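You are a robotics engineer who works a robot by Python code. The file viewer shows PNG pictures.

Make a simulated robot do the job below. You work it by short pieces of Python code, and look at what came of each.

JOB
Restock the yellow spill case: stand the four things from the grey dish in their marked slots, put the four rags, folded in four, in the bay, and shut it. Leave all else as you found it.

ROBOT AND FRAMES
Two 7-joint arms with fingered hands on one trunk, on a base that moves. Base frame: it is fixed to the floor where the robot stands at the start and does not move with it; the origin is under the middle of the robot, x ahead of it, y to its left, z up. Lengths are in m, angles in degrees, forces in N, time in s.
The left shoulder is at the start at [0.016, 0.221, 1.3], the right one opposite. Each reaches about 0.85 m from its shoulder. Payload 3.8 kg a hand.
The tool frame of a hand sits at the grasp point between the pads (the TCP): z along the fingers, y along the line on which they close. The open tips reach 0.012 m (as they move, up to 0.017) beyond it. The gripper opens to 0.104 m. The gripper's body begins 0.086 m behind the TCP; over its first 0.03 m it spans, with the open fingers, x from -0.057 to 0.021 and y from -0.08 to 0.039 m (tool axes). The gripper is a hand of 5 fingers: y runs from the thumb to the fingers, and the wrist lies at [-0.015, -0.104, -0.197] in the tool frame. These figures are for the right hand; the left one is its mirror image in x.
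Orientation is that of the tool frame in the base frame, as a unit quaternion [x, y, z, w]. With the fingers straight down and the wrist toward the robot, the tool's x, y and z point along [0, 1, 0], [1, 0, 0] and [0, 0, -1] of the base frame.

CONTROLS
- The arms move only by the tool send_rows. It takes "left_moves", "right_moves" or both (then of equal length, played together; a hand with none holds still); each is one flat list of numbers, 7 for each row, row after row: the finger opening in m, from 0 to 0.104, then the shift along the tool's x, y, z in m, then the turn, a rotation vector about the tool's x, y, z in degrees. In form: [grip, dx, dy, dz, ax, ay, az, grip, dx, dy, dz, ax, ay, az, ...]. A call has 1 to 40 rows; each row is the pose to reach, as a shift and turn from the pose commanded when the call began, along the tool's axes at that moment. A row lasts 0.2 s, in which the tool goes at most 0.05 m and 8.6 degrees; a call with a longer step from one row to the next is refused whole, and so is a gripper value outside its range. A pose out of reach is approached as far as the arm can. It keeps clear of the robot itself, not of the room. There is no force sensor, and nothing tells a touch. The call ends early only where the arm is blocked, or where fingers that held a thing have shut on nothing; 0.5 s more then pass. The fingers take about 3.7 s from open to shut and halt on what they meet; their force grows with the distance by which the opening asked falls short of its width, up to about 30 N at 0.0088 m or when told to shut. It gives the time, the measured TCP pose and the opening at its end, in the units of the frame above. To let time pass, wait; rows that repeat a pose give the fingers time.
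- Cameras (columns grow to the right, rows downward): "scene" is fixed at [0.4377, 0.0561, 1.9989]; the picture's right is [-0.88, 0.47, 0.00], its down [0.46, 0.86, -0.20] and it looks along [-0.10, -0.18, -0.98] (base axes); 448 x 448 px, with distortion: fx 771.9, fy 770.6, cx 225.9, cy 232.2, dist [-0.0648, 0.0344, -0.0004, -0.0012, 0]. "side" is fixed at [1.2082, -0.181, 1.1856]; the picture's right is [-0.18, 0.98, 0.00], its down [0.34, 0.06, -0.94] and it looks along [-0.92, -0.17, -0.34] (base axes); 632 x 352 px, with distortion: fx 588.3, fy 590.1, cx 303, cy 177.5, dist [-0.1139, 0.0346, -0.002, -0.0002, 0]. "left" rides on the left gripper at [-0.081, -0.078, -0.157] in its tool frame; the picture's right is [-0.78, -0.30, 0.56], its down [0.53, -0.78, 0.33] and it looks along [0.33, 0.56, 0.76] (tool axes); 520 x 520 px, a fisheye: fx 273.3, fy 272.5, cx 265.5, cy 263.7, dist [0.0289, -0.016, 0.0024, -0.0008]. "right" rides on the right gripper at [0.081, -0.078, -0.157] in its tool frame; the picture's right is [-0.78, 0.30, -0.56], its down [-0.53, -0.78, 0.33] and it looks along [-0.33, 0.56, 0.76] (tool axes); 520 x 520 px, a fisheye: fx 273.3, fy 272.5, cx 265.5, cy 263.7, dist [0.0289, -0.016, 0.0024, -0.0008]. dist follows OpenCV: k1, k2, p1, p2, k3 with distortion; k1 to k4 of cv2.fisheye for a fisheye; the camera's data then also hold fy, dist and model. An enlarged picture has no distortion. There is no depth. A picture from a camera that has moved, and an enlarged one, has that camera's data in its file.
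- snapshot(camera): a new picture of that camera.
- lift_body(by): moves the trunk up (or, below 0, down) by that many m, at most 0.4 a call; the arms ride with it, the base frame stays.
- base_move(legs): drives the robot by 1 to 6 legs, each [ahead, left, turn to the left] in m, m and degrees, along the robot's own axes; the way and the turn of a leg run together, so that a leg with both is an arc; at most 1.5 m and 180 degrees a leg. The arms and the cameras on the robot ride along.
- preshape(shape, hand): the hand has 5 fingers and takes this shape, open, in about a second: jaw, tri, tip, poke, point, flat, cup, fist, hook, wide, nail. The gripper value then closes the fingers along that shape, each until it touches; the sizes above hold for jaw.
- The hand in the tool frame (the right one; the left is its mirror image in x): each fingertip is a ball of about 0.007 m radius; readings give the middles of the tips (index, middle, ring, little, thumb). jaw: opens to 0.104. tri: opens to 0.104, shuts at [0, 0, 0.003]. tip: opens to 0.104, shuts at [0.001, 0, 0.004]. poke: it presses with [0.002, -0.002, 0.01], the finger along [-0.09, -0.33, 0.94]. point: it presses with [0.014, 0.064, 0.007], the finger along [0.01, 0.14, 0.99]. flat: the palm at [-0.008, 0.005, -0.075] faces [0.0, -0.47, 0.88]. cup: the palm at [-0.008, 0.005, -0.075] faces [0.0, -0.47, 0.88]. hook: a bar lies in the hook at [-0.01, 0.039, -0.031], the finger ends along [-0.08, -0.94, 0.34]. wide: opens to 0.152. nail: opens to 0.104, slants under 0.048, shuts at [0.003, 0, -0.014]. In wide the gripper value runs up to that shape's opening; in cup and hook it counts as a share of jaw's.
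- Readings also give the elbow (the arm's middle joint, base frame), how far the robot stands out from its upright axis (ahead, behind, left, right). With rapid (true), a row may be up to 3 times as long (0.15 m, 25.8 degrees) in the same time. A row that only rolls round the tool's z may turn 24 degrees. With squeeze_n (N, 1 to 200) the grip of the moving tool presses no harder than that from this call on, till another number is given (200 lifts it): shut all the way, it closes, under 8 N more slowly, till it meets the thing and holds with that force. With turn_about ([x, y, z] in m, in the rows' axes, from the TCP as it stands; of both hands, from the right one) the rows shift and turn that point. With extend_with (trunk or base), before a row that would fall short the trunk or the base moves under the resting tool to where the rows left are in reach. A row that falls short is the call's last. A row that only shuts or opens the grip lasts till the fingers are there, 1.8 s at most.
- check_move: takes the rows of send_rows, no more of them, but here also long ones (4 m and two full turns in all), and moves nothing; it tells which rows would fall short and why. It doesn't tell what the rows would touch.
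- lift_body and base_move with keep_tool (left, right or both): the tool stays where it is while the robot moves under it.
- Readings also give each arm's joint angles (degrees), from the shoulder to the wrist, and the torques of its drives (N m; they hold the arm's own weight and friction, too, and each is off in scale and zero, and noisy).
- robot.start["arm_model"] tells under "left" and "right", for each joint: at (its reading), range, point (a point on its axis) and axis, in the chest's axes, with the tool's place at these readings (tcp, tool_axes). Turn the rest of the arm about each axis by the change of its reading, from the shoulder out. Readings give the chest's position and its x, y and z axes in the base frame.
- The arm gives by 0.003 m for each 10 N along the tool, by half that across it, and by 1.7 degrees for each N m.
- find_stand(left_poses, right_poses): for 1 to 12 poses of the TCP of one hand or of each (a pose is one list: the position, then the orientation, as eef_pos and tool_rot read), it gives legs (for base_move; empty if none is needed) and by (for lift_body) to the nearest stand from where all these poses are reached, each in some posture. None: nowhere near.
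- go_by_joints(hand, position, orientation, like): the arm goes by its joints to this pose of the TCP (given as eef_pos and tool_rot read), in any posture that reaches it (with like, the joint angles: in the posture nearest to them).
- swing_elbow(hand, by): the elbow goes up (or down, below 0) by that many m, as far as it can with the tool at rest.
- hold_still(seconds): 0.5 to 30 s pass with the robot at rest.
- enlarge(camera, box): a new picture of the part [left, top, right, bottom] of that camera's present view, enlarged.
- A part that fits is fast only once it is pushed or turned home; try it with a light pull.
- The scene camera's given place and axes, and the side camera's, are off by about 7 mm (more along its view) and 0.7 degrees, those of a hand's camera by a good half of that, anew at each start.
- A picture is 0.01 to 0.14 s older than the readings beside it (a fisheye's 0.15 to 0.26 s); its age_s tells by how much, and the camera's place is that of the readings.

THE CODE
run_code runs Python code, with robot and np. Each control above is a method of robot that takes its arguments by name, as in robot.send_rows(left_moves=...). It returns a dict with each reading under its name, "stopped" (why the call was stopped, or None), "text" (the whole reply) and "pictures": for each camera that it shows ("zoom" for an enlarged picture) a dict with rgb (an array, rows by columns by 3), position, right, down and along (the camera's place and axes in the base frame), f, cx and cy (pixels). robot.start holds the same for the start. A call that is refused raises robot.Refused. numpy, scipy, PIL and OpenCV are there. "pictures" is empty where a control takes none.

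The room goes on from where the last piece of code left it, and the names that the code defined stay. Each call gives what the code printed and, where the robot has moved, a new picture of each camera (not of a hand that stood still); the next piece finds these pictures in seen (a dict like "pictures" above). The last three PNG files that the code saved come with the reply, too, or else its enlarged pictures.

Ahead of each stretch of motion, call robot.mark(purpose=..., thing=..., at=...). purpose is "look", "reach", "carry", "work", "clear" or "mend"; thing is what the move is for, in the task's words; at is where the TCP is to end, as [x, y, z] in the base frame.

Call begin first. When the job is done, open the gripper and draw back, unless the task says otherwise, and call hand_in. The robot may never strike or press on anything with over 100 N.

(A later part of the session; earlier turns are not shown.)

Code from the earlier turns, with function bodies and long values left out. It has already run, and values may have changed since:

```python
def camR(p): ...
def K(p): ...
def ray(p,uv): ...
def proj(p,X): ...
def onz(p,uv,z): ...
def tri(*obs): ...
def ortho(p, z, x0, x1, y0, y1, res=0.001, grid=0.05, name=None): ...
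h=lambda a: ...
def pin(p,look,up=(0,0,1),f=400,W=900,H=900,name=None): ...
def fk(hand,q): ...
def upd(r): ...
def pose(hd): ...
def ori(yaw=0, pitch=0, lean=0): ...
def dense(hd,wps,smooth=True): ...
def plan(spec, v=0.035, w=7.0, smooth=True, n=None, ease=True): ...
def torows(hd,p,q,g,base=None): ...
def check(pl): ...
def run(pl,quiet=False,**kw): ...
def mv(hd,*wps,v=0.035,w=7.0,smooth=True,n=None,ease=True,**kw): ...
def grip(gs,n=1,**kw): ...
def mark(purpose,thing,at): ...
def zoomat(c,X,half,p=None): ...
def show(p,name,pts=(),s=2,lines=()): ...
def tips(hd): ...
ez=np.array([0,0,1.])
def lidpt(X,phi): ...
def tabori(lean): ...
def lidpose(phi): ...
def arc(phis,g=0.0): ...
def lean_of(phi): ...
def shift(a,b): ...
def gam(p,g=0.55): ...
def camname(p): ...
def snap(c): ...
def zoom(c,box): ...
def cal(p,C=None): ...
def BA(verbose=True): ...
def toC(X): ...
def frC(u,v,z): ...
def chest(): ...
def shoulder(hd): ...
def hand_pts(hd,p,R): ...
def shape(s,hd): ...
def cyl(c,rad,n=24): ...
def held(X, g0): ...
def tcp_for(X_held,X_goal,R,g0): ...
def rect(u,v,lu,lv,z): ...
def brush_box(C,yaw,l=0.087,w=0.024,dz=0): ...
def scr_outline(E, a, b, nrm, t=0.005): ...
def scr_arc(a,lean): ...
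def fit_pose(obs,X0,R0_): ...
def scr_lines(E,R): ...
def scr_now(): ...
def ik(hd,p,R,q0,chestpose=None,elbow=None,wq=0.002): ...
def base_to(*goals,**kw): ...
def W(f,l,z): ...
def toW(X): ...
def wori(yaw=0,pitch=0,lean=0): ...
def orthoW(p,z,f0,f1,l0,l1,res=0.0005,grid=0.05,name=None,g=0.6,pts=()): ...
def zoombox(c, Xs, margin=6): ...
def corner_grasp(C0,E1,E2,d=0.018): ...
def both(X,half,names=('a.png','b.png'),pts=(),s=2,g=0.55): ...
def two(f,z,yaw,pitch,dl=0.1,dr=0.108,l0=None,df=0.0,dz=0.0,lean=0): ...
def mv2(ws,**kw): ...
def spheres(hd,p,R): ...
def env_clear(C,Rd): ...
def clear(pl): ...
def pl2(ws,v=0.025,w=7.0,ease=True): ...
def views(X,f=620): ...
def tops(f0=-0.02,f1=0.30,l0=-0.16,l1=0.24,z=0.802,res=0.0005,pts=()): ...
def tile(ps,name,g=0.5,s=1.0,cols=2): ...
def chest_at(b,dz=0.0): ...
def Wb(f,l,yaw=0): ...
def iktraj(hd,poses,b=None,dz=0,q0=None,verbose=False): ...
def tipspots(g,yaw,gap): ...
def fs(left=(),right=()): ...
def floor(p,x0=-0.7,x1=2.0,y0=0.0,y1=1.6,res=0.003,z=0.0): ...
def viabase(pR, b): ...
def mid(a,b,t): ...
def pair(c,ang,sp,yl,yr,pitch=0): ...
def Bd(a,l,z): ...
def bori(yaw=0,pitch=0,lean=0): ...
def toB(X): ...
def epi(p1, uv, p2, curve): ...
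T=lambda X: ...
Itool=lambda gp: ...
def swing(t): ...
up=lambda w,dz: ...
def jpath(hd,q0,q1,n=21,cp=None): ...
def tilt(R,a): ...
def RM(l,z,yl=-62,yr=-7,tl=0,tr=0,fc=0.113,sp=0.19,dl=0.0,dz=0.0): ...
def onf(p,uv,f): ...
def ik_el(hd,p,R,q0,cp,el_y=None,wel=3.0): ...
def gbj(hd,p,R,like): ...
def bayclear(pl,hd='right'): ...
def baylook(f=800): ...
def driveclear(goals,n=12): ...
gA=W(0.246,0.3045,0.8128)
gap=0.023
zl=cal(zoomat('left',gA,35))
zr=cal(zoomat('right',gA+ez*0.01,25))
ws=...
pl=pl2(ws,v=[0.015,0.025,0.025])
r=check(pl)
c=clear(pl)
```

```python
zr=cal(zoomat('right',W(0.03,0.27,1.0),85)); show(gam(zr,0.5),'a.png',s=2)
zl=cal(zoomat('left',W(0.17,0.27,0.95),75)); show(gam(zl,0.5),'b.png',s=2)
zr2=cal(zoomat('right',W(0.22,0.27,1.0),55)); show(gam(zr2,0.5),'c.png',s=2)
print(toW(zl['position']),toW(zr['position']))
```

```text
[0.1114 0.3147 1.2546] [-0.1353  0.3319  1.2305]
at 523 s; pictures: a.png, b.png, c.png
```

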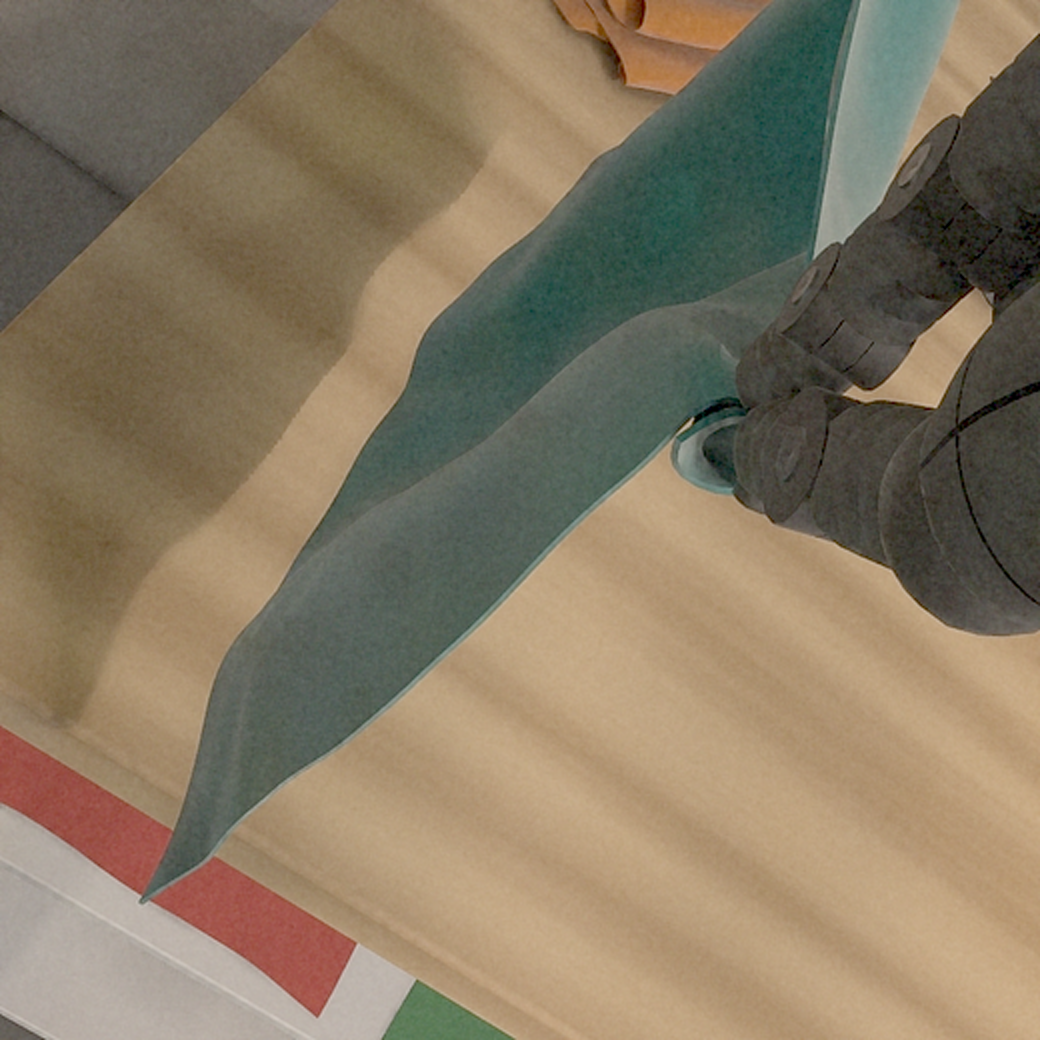

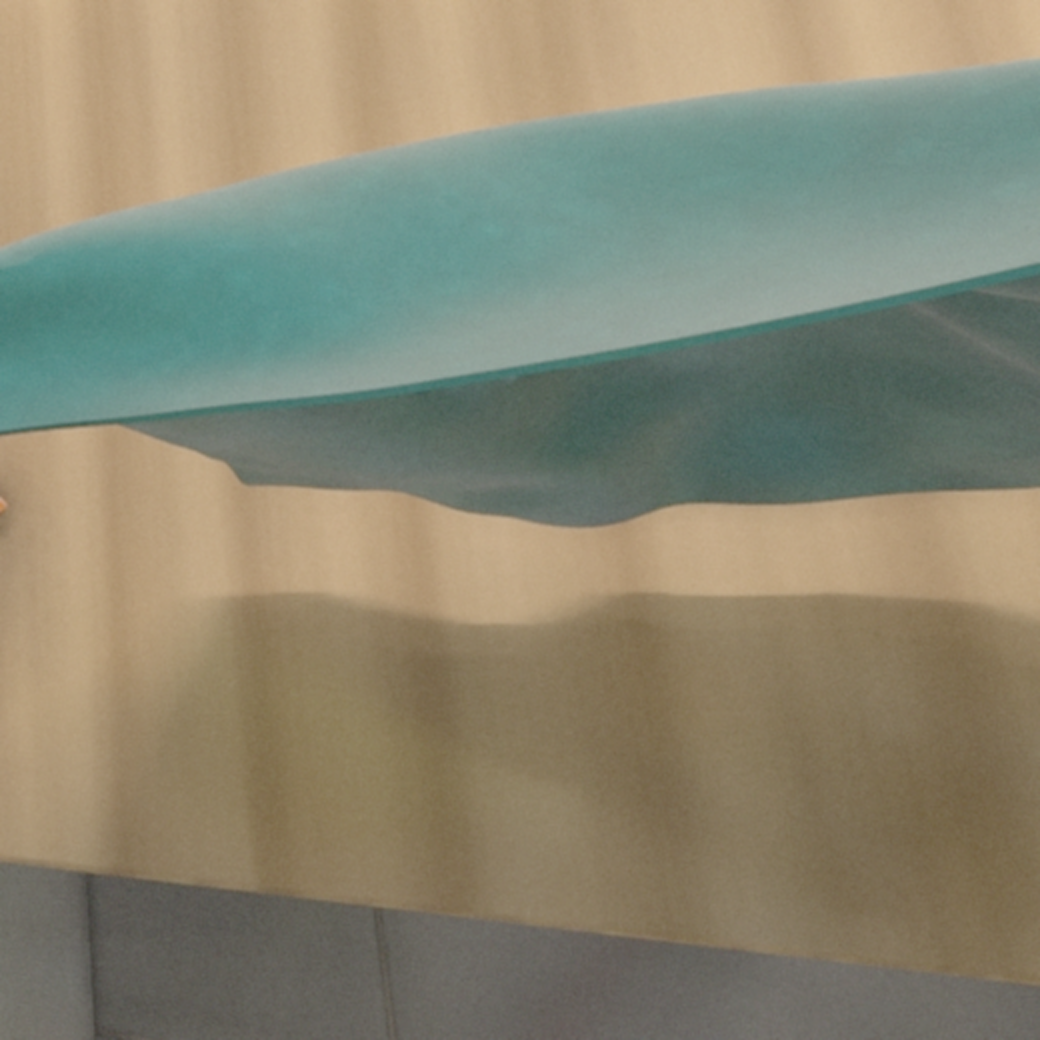

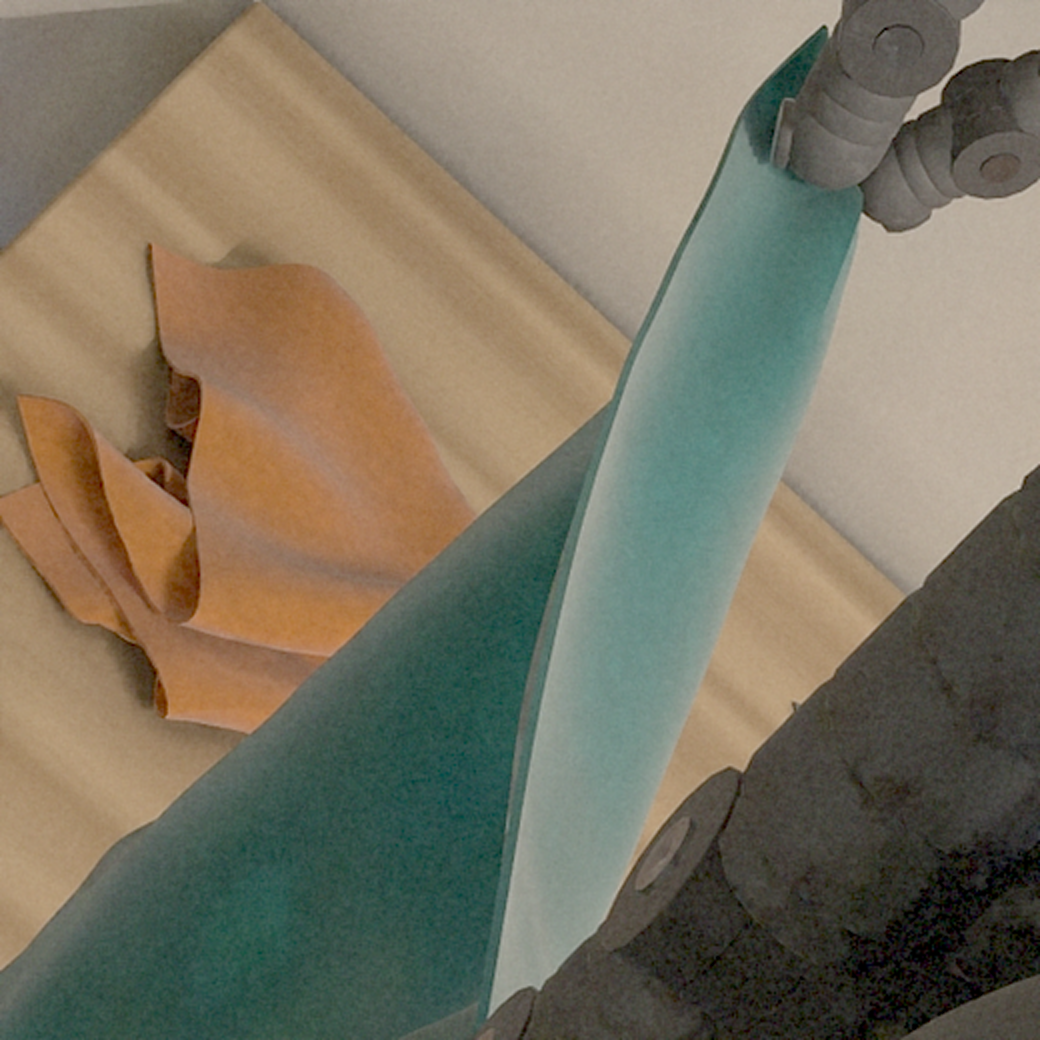

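```python
for z in (0.82,0.83):
    print(z,'left',[toW(onz(zl,h(a),z))[:2] for a in [(243,483),(400,492),(590,526),(680,505),(1030,488)]])
    print(z,'right',[toW(onz(zr,h(a),z))[:2] for a in [(141,903),(195,780),(222,670),(300,555),(410,385),(430,325),(520,240),(600,157)]])
sl=cal(snap('left')); zl2=cal(zoom('left',[250,270,370,390])); show(gam(zl2,0.5),'a.png',s=2)
zl3=cal(zoom('left',[410,230,520,340])); show(gam(zl3,0.5),'b.png',s=2)
```

```text
0.82 left [array([0.245 , 0.2679]), array([0.1995, 0.2722]), array([0.1525, 0.2828]), array([0.1307, 0.2781]), array([0.0595, 0.2765])]
0.82 right [array([-0.0253,  0.2609]), array([0.0047, 0.2663]), array([0.0317, 0.2766]), array([0.0711, 0.2765]), array([0.1403, 0.2779]), array([0.1643, 0.2837]), array([0.219 , 0.2743]), array([0.2797, 0.2661])]
0.83 left [array([0.2419, 0.2689]), array([0.1975, 0.2732]), array([0.1515, 0.2835]), array([0.1302, 0.2789]), array([0.0607, 0.2774])]
0.83 right [array([-0.028 ,  0.2626]), array([0.0013, 0.2679]), array([0.0276, 0.2779]), array([0.0661, 0.2779]), array([0.1336, 0.2792]), array([0.157 , 0.2849]), array([0.2104, 0.2757]), array([0.2696, 0.2677])]
at 523 s; pictures: a.png, b.png
```

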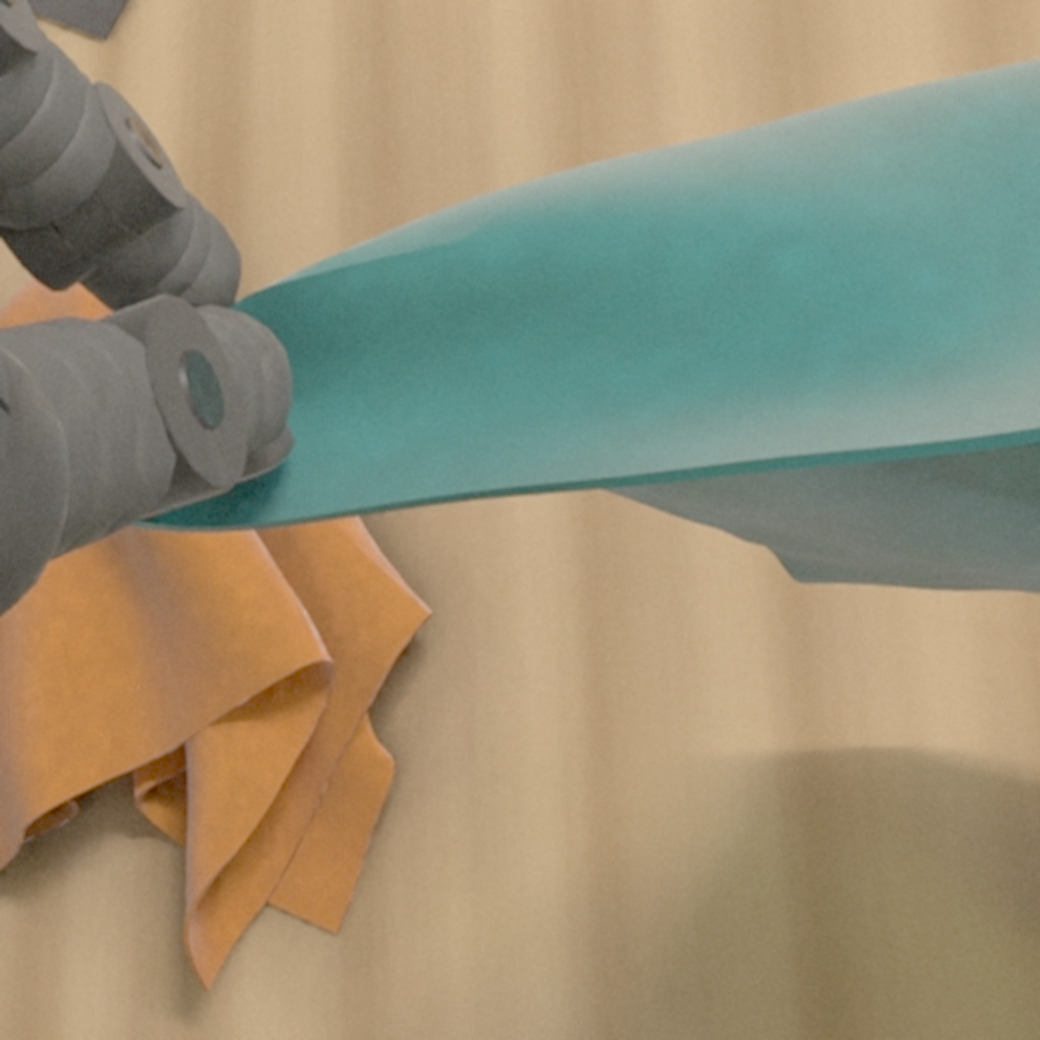

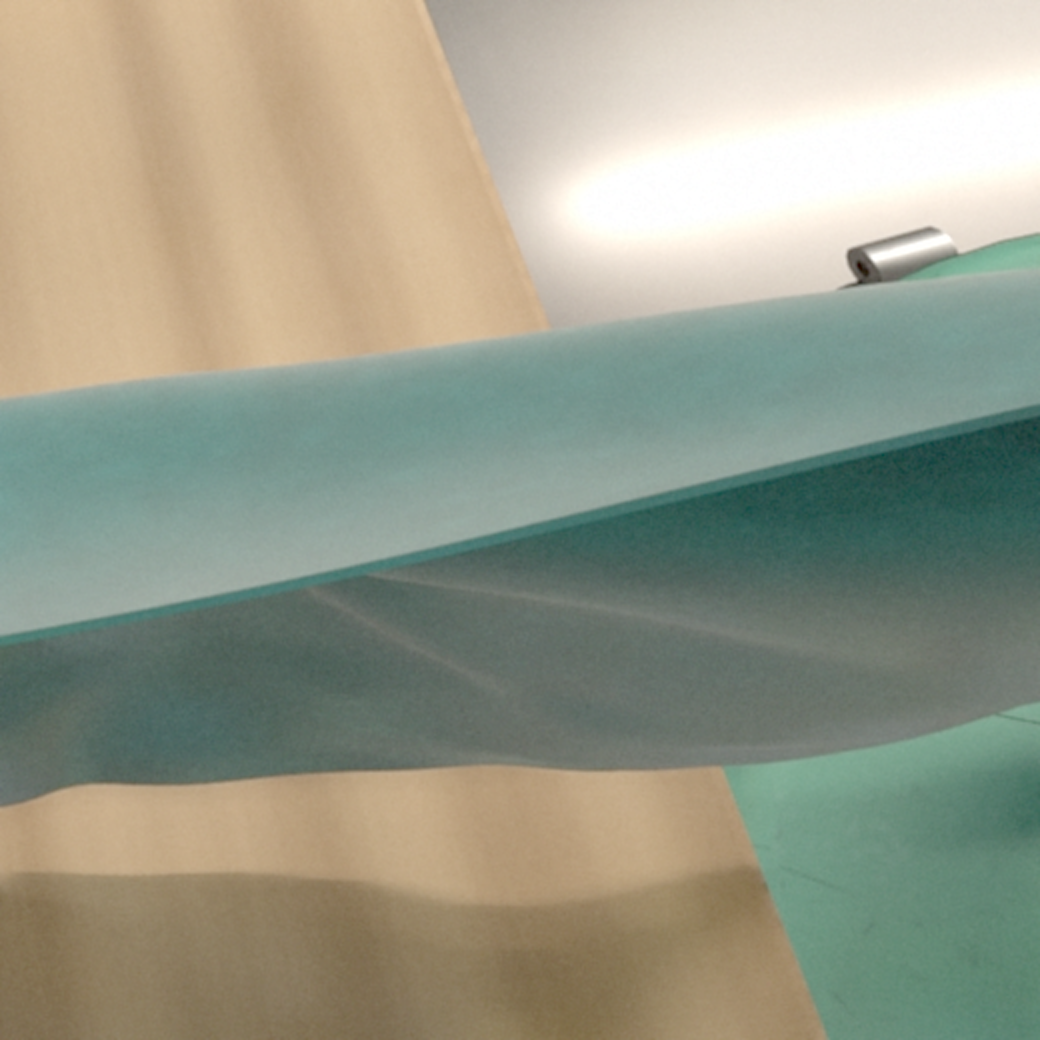

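```python
def TM(l,z,yl=-68,yr=8,tl=0,tr=0,pr=12,fl=0.218,fr=-0.01,dl=0.0,g=0.0):
    return (W(fl,l+dl,z),tilt(wori(yl),tl),g),(W(fr,l,z),tilt(wori(yr,pr),tr),g)
ws=[TM(0.215,1.068,yl=-70),TM(0.13,0.995,yl=-74,tl=-4),TM(0.045,0.918,yl=-78,tl=-8)]
pl=pl2(ws,v=0.022); r=check(pl); c=clear(pl)
out,e,m=iktraj('left',list(zip(*pl['left'][:2]))); print(out[-1][0],e,m)
```

```text
every row is in reach
left fingertips at the last pose, as now bent (base frame): [[0.901, -0.015, 0.915], [0.917, -0.026, 0.976], [0.922, -0.042, 0.982], [0.927, -0.053, 0.987], [0.914, -0.014, 0.913]]
right fingertips at the last pose, as now bent (base frame): [[0.926, 0.206, 0.915], [0.914, 0.225, 0.975], [0.897, 0.226, 0.981], [0.885, 0.229, 0.985], [0.921, 0.216, 0.914]]
clear {'lid': 0.152, 'shelf': 0.094, 'wall': 0.366, 'case': 0.186, 'hands': 0.093}
[ 50.9   8.2 -39.4  54.1  61.3 -56.2 -38.8] 0.0 [113.  31. 108.  48.  96.  30. 133.]
at 523 s; pictures: scene, side
```

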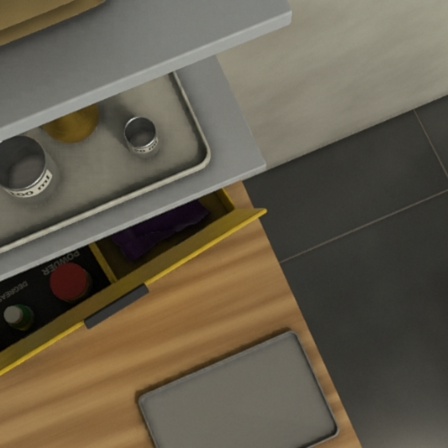

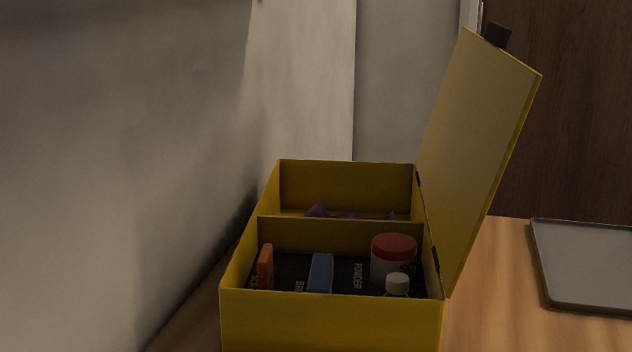

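```python
mark('work','teal rag',pl['right'][0][-1]); run(pl,squeeze_n=6); upd(robot.hold_still(seconds=0.5))
sl,sr=tops(-0.06,0.30,-0.02,0.30,z=0.803,res=0.0004)
```

```text
left rows 15 at [ 0.9061 -0.0168  0.9185] err mm [0.  0.7 0.5] deg 0.2 grip 0.0 elbow [1.2821, 0.2009, 1.108] q [50.7, 8.1, -39.2, 54.3, 60.9, -56.4, -38.5]
right rows 15 at [0.9229 0.2108 0.9177] err mm [ 0.1  0.9 -0.3] deg 0.1 grip 0.0 elbow [0.7801, 0.6591, 1.0579] q [5.5, 42.7, -35.9, 127.0, 17.6, -53.9, 25.0]
at 527 s; pictures: scene, right, left, side, a.png, b.png
```

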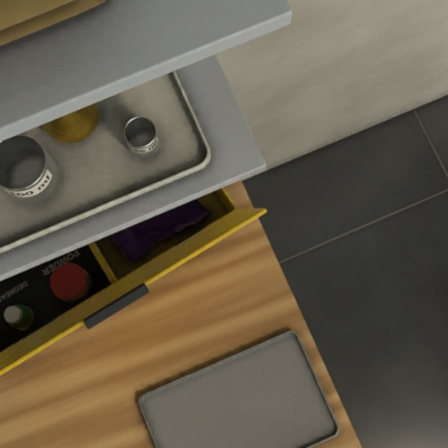

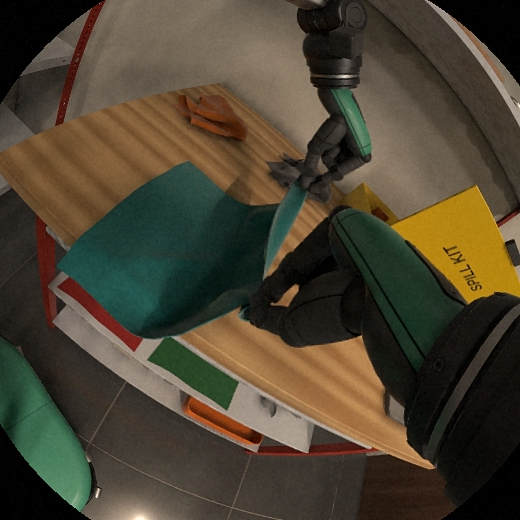

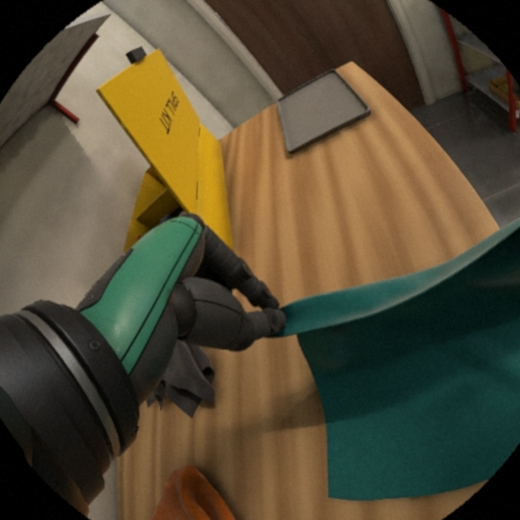

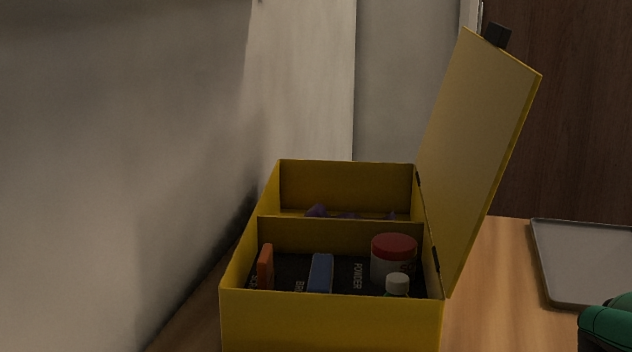

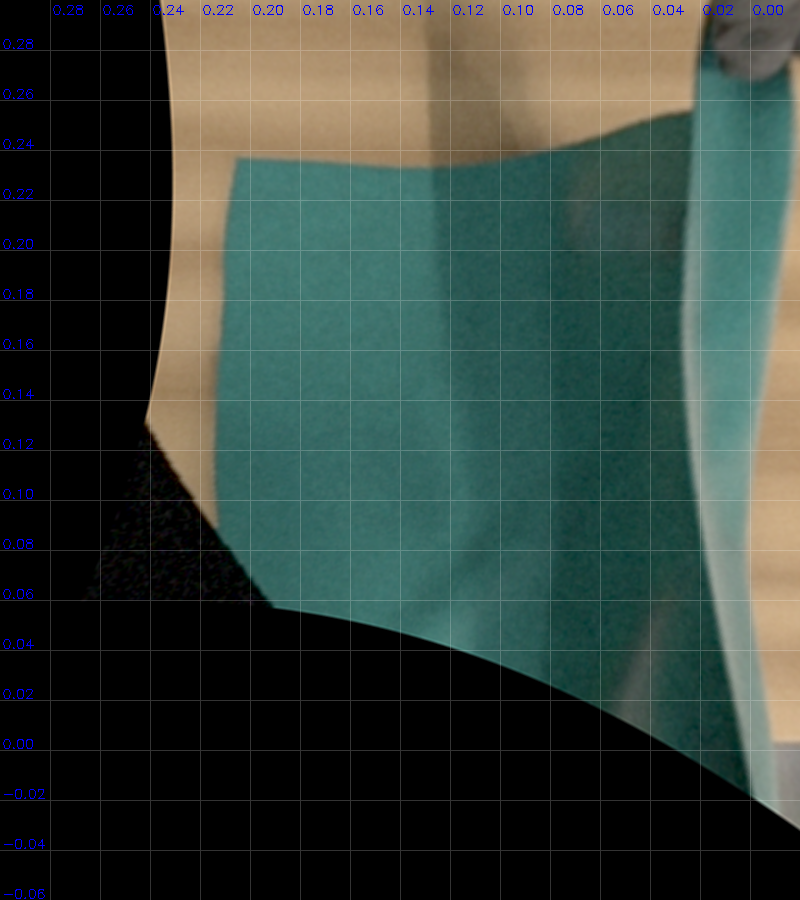

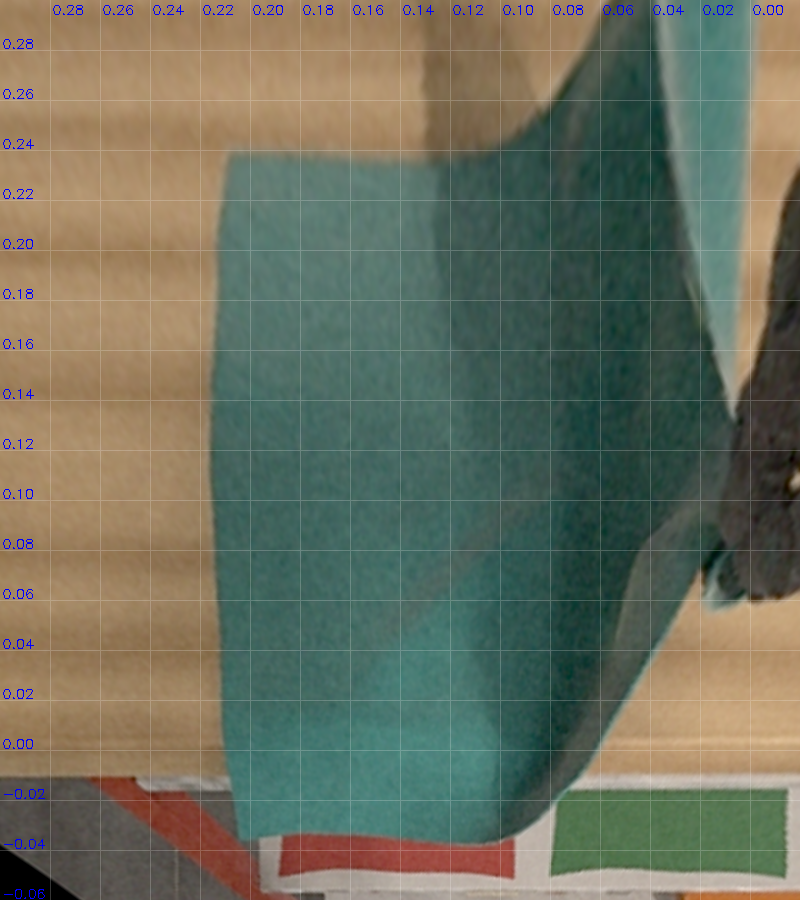

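```python
kw=dict(fl=0.215,fr=-0.013)
ws=[TM(0.10,0.905,yl=-80,tl=-10,**kw),TM(0.15,0.876,yl=-82,tl=-14,tr=-4,pr=10,**kw),TM(0.181,0.838,yl=-84,tl=-18,tr=-8,pr=8,**kw)]
pl=pl2(ws,v=0.018); r=check(pl); c=clear(pl)
if 'every row' in r['text'] and min(c.values())>0.01:
    mark('work','teal rag',pl['right'][0][-1]); run(pl,squeeze_n=6)
    sl,sr=tops(-0.06,0.30,0.0,0.28,z=0.808,res=0.0004)
```

```text
every row is in reach
left fingertips at the last pose, as now bent (base frame): [[1.036, -0.022, 0.836], [1.062, -0.035, 0.893], [1.066, -0.051, 0.898], [1.07, -0.063, 0.902], [1.049, -0.022, 0.831]]
right fingertips at the last pose, as now bent (base frame): [[1.061, 0.198, 0.835], [1.058, 0.213, 0.897], [1.042, 0.213, 0.905], [1.031, 0.215, 0.912], [1.056, 0.208, 0.835]]
clear {'lid': 0.159, 'shelf': 0.152, 'wall': 0.371, 'case': 0.191, 'hands': 0.108}
left rows 11 at [ 1.0417 -0.0244  0.838 ] err mm [-0.2  0.   0. ] deg 0.4 grip 0.0 elbow [1.3749, 0.2319, 1.06] q [33.2, 21.2, -26.2, 59.0, 83.0, -57.4, -71.6]
right rows 11 at [1.0592 0.2025 0.8383] err mm [ 0.6 -0.5  0.3] deg 0.2 grip 0.0 elbow [0.8882, 0.6101, 0.9981] q [5.6, 17.9, -55.3, 112.1, -14.4, -64.0, 30.2]
at 530 s; pictures: scene, right, left, side, a.png, b.png
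```

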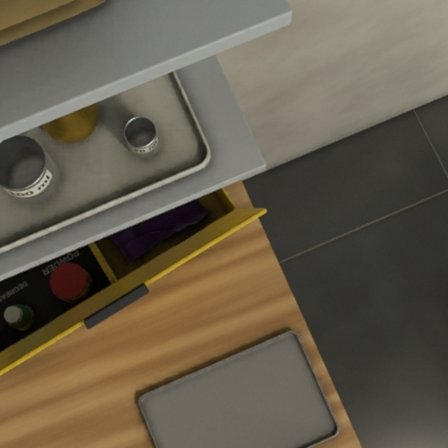

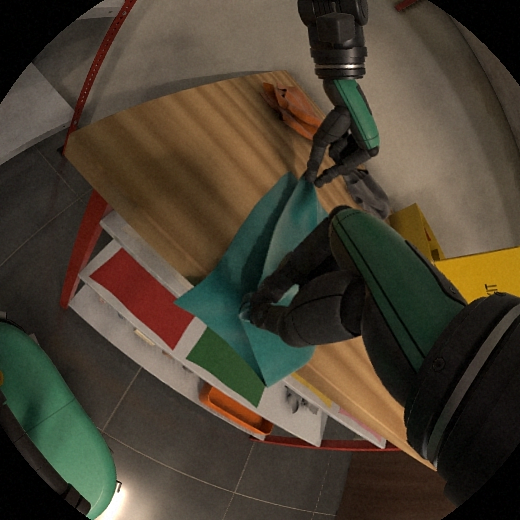

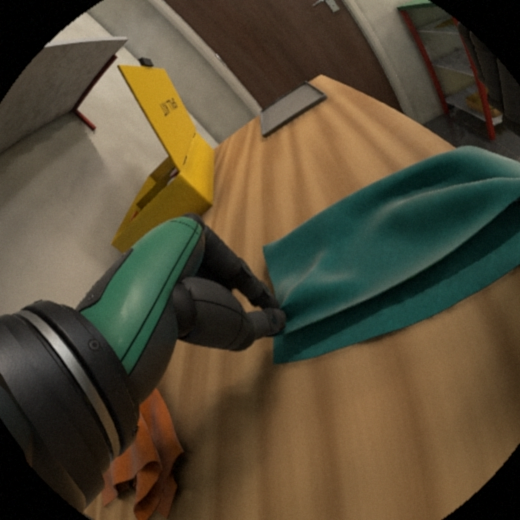

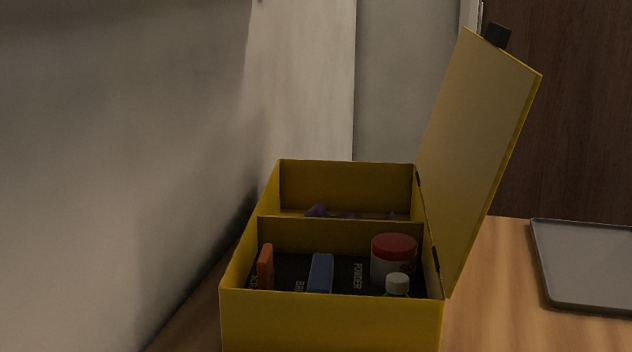

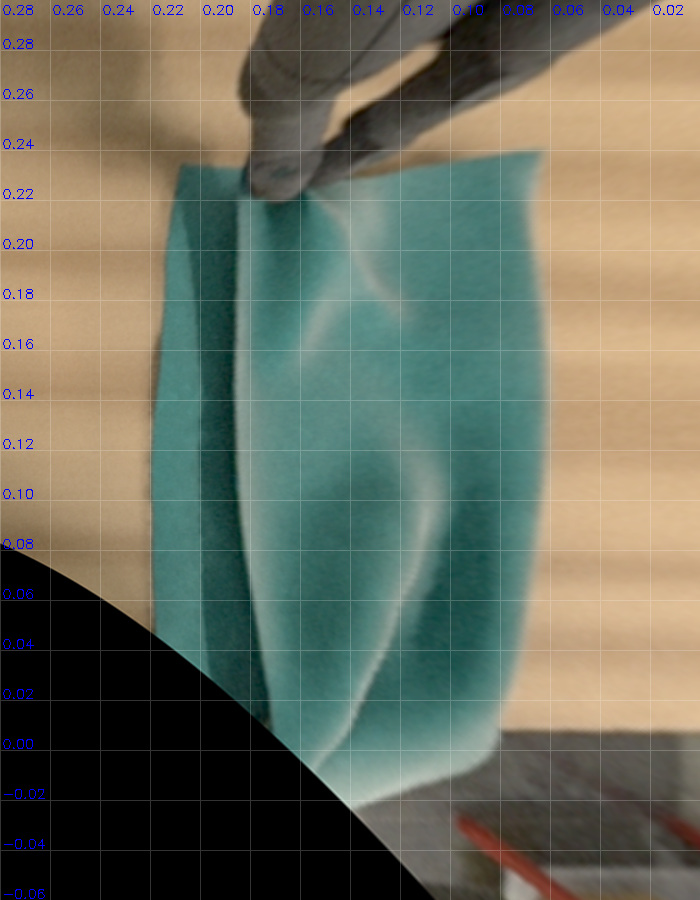

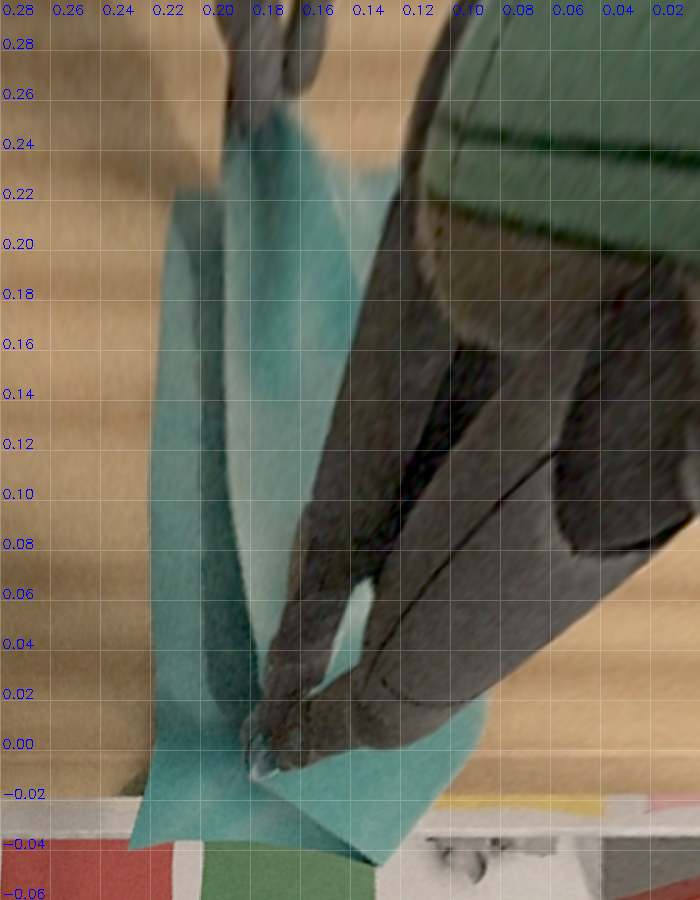

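```python
zr=cal(zoomat('right',W(-0.02,0.15,0.80),75)); show(gam(zr,0.5),'a.png',s=2)
zl=cal(zoomat('left',W(0.0,0.13,0.82),50)); show(gam(zl,0.5),'b.png',s=2)
print(toW(zl['position']),toW(zr['position']))
```

```text
[0.1259 0.3008 0.9696] [-0.1264  0.2646  0.9731]
at 530 s; pictures: a.png, b.png
```

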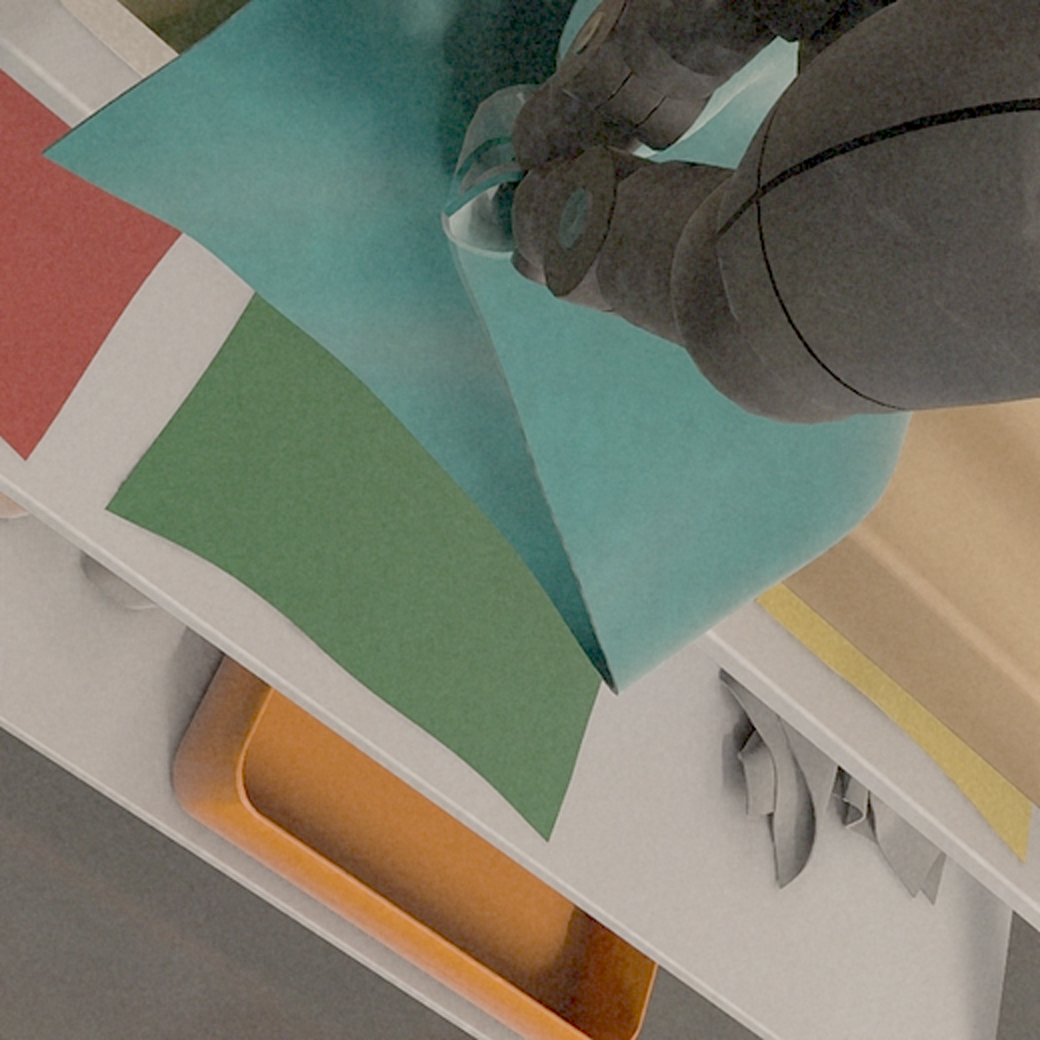

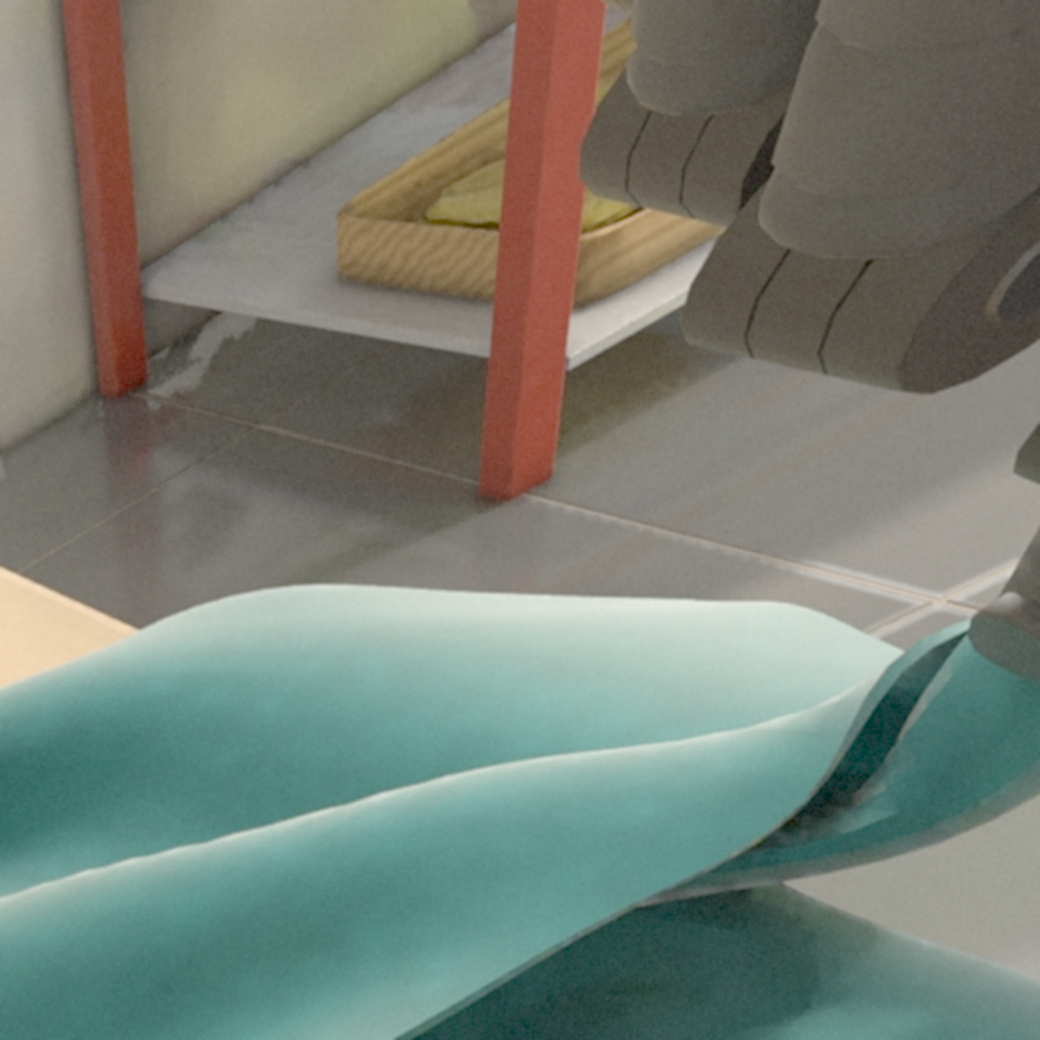

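```python
for n,a in [('C',(43,153)),('fold end',(615,693)),('fold at edge',(870,515)),('tail at edge',(145,75)),('B',(447,220))]:
    print(n,[toW(onz(zr,h(a),z)).round(3) for z in (0.83,0.815,0.80,0.785,0.77,0.755)])
print([toW(onz(zl,h(a),z)).round(3) for a in [(300,586)] for z in (0.82,0.81)])
```

```text
C [array([-0.051,  0.233,  0.83 ]), array([-0.044,  0.23 ,  0.815]), array([-0.036,  0.227,  0.8  ]), array([-0.028,  0.224,  0.785]), array([-0.02,  0.22,  0.77]), array([-0.012,  0.217,  0.755])]
fold end [array([-0.058,  0.145,  0.83 ]), array([-0.05 ,  0.132,  0.815]), array([-0.043,  0.12 ,  0.8  ]), array([-0.036,  0.107,  0.785]), array([-0.029,  0.095,  0.77 ]), array([-0.022,  0.082,  0.755])]
fold at edge [array([-0.015,  0.111,  0.83 ]), array([-0.003,  0.095,  0.815]), array([0.008, 0.079, 0.8  ]), array([0.02 , 0.063, 0.785]), array([0.032, 0.047, 0.77 ]), array([0.044, 0.031, 0.755])]
tail at edge [array([-0.038,  0.23 ,  0.83 ]), array([-0.028,  0.226,  0.815]), array([-0.019,  0.222,  0.8  ]), array([-0.01 ,  0.219,  0.785]), array([-0.   ,  0.215,  0.77 ]), array([0.009, 0.212, 0.755])]
B [array([-0.026,  0.191,  0.83 ]), array([-0.015,  0.183,  0.815]), array([-0.005,  0.175,  0.8  ]), array([0.006, 0.168, 0.785]), array([0.016, 0.16 , 0.77 ]), array([0.027, 0.152, 0.755])]
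[array([0.004, 0.107, 0.82 ]), array([-0.004,  0.094,  0.81 ])]
at 530 s; pictures: none, as the robot has not moved
```

```python
def TM2(ll,lr,z,g,yl=-84,tl=-18,tr=-8,pr=8,fl=0.215,fr=-0.013,yr=8):
    return (W(fl,ll,z),tilt(wori(yl),tl),g),(W(fr,lr,z),tilt(wori(yr,pr),tr),g)
ws=[TM2(0.186,0.192,0.828,0.0),TM2(0.192,0.2,0.828,0.014),TM2(0.196,0.204,0.84,0.028),TM2(0.21,0.21,0.875,0.033,tl=-12,tr=-5),
    ((W(0.19,0.29,0.96),tilt(wori(-76),-3),0.033),(W(-0.02,0.19,0.925),wori(6,22),0.04))]
pl=pl2(ws,v=[0.01,0.01,0.012,0.02,0.035]); r=check(pl); c=clear(pl)
if 'every row' in r['text'] and min(c.values())>0.01:
    mark('clear','teal rag',pl['right'][0][-1]); run(pl)
    sl,sr=tops(-0.06,0.30,0.0,0.28,z=0.808,res=0.0004)
```

```text
every row is in reach
left fingertips at the last pose, as now bent (base frame): [[1.149, -0.006, 0.956], [1.16, -0.016, 1.018], [1.165, -0.032, 1.024], [1.169, -0.043, 1.029], [1.161, -0.004, 0.955]]
right fingertips at the last pose, as now bent (base frame): [[1.07, 0.204, 0.923], [1.06, 0.234, 0.979], [1.043, 0.237, 0.984], [1.03, 0.24, 0.988], [1.066, 0.214, 0.92]]
clear {'lid': 0.296, 'shelf': 0.141, 'wall': 0.375, 'case': 0.302, 'hands': 0.11}
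left rows 12 at [ 1.1531 -0.007   0.9597] err mm [ 0.6  0.5 -0.3] deg 0.6 grip 0.032 elbow [1.4939, 0.2311, 1.1029] q [27.5, 45.9, -24.4, 96.5, 74.6, -68.2, -35.1]
right rows 12 at [1.068  0.2089 0.9256] err mm [-0.1 -0.4  0.6] deg 0.3 grip 0.0398 elbow [0.874, 0.651, 1.0048] q [-0.9, 24.0, -53.0, 127.8, -20.6, -56.7, 37.5]
at 533 s; pictures: scene, right, left, side, a.png, b.png
```

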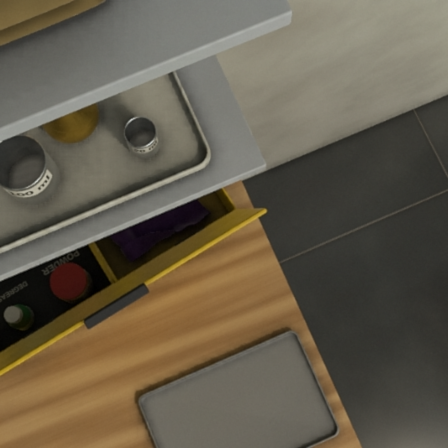

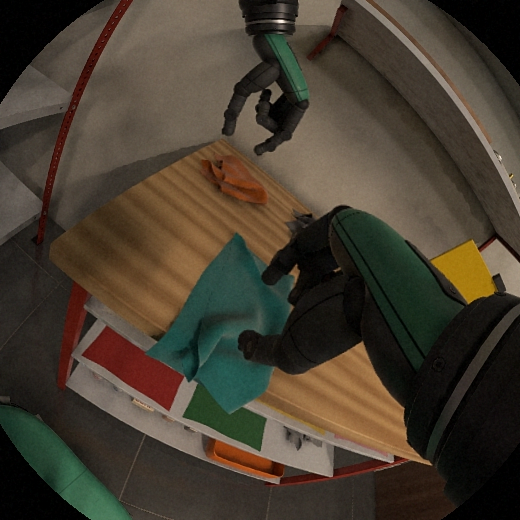

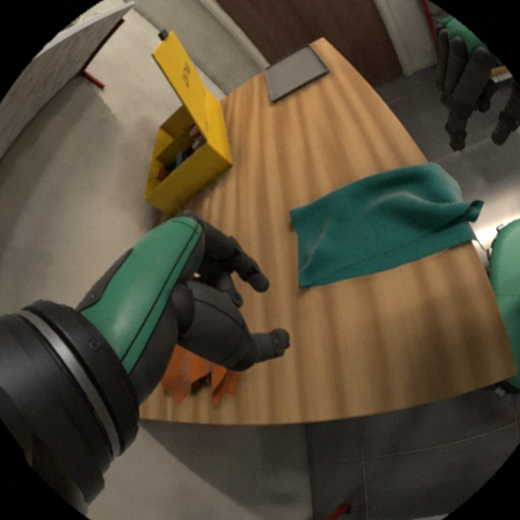

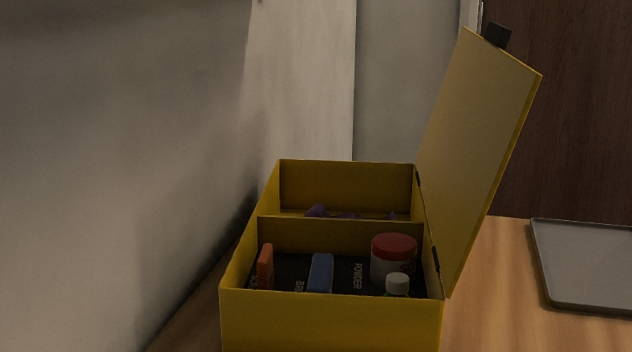

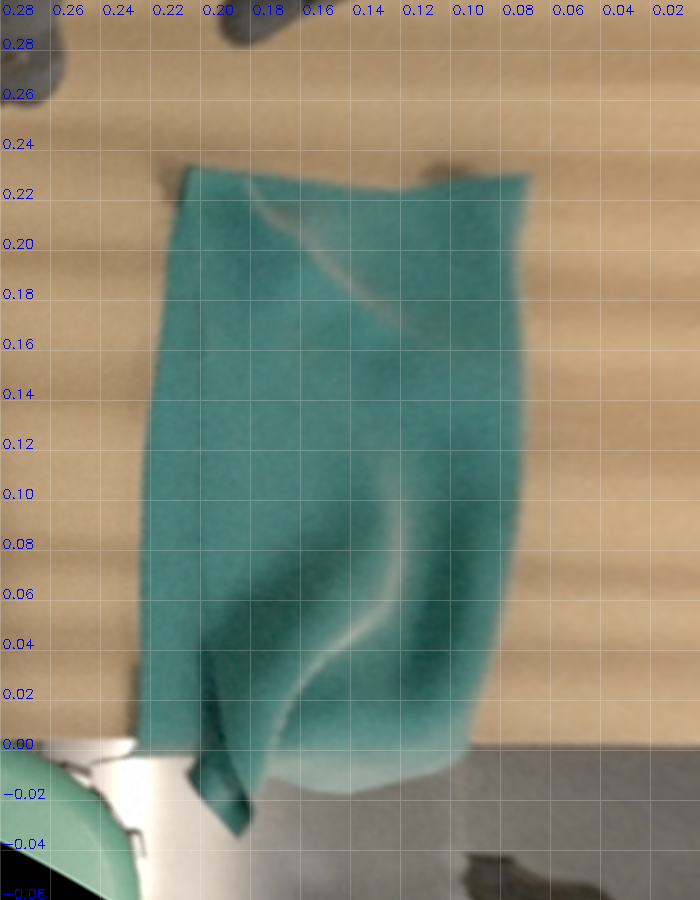

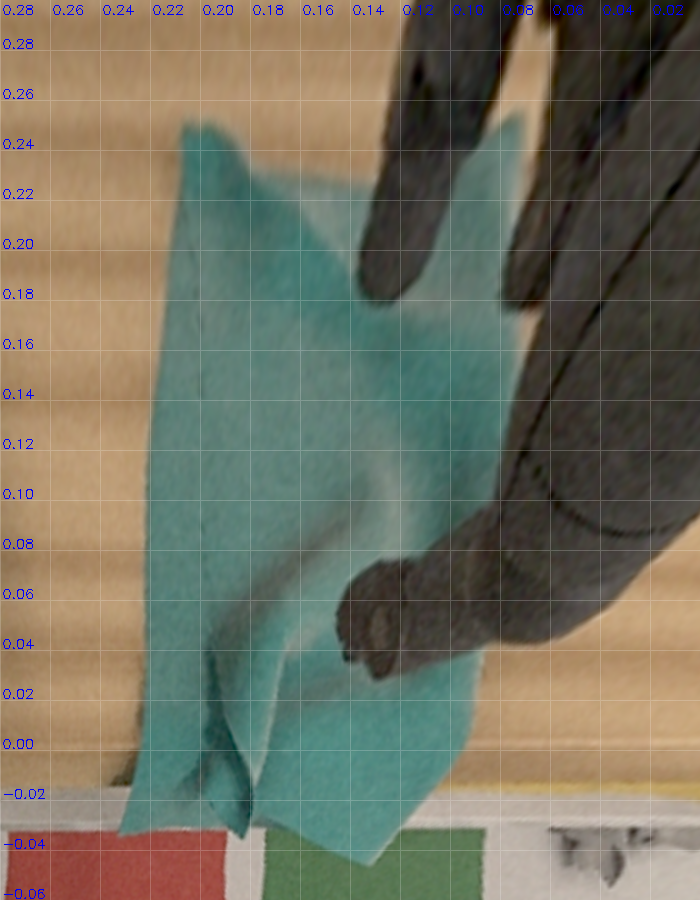

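```python
zl,zr=both(W(-0.01,0.17,0.80),50)
print(toW(zl['position']),toW(zr['position']))
def P7(p,R): return [float(x) for x in p]+[float(x) for x in R.as_quat()]
```

```text
[0.0907 0.361  1.1175] [-0.1625  0.255   1.0408]
at 533 s; pictures: a.png, b.png
```

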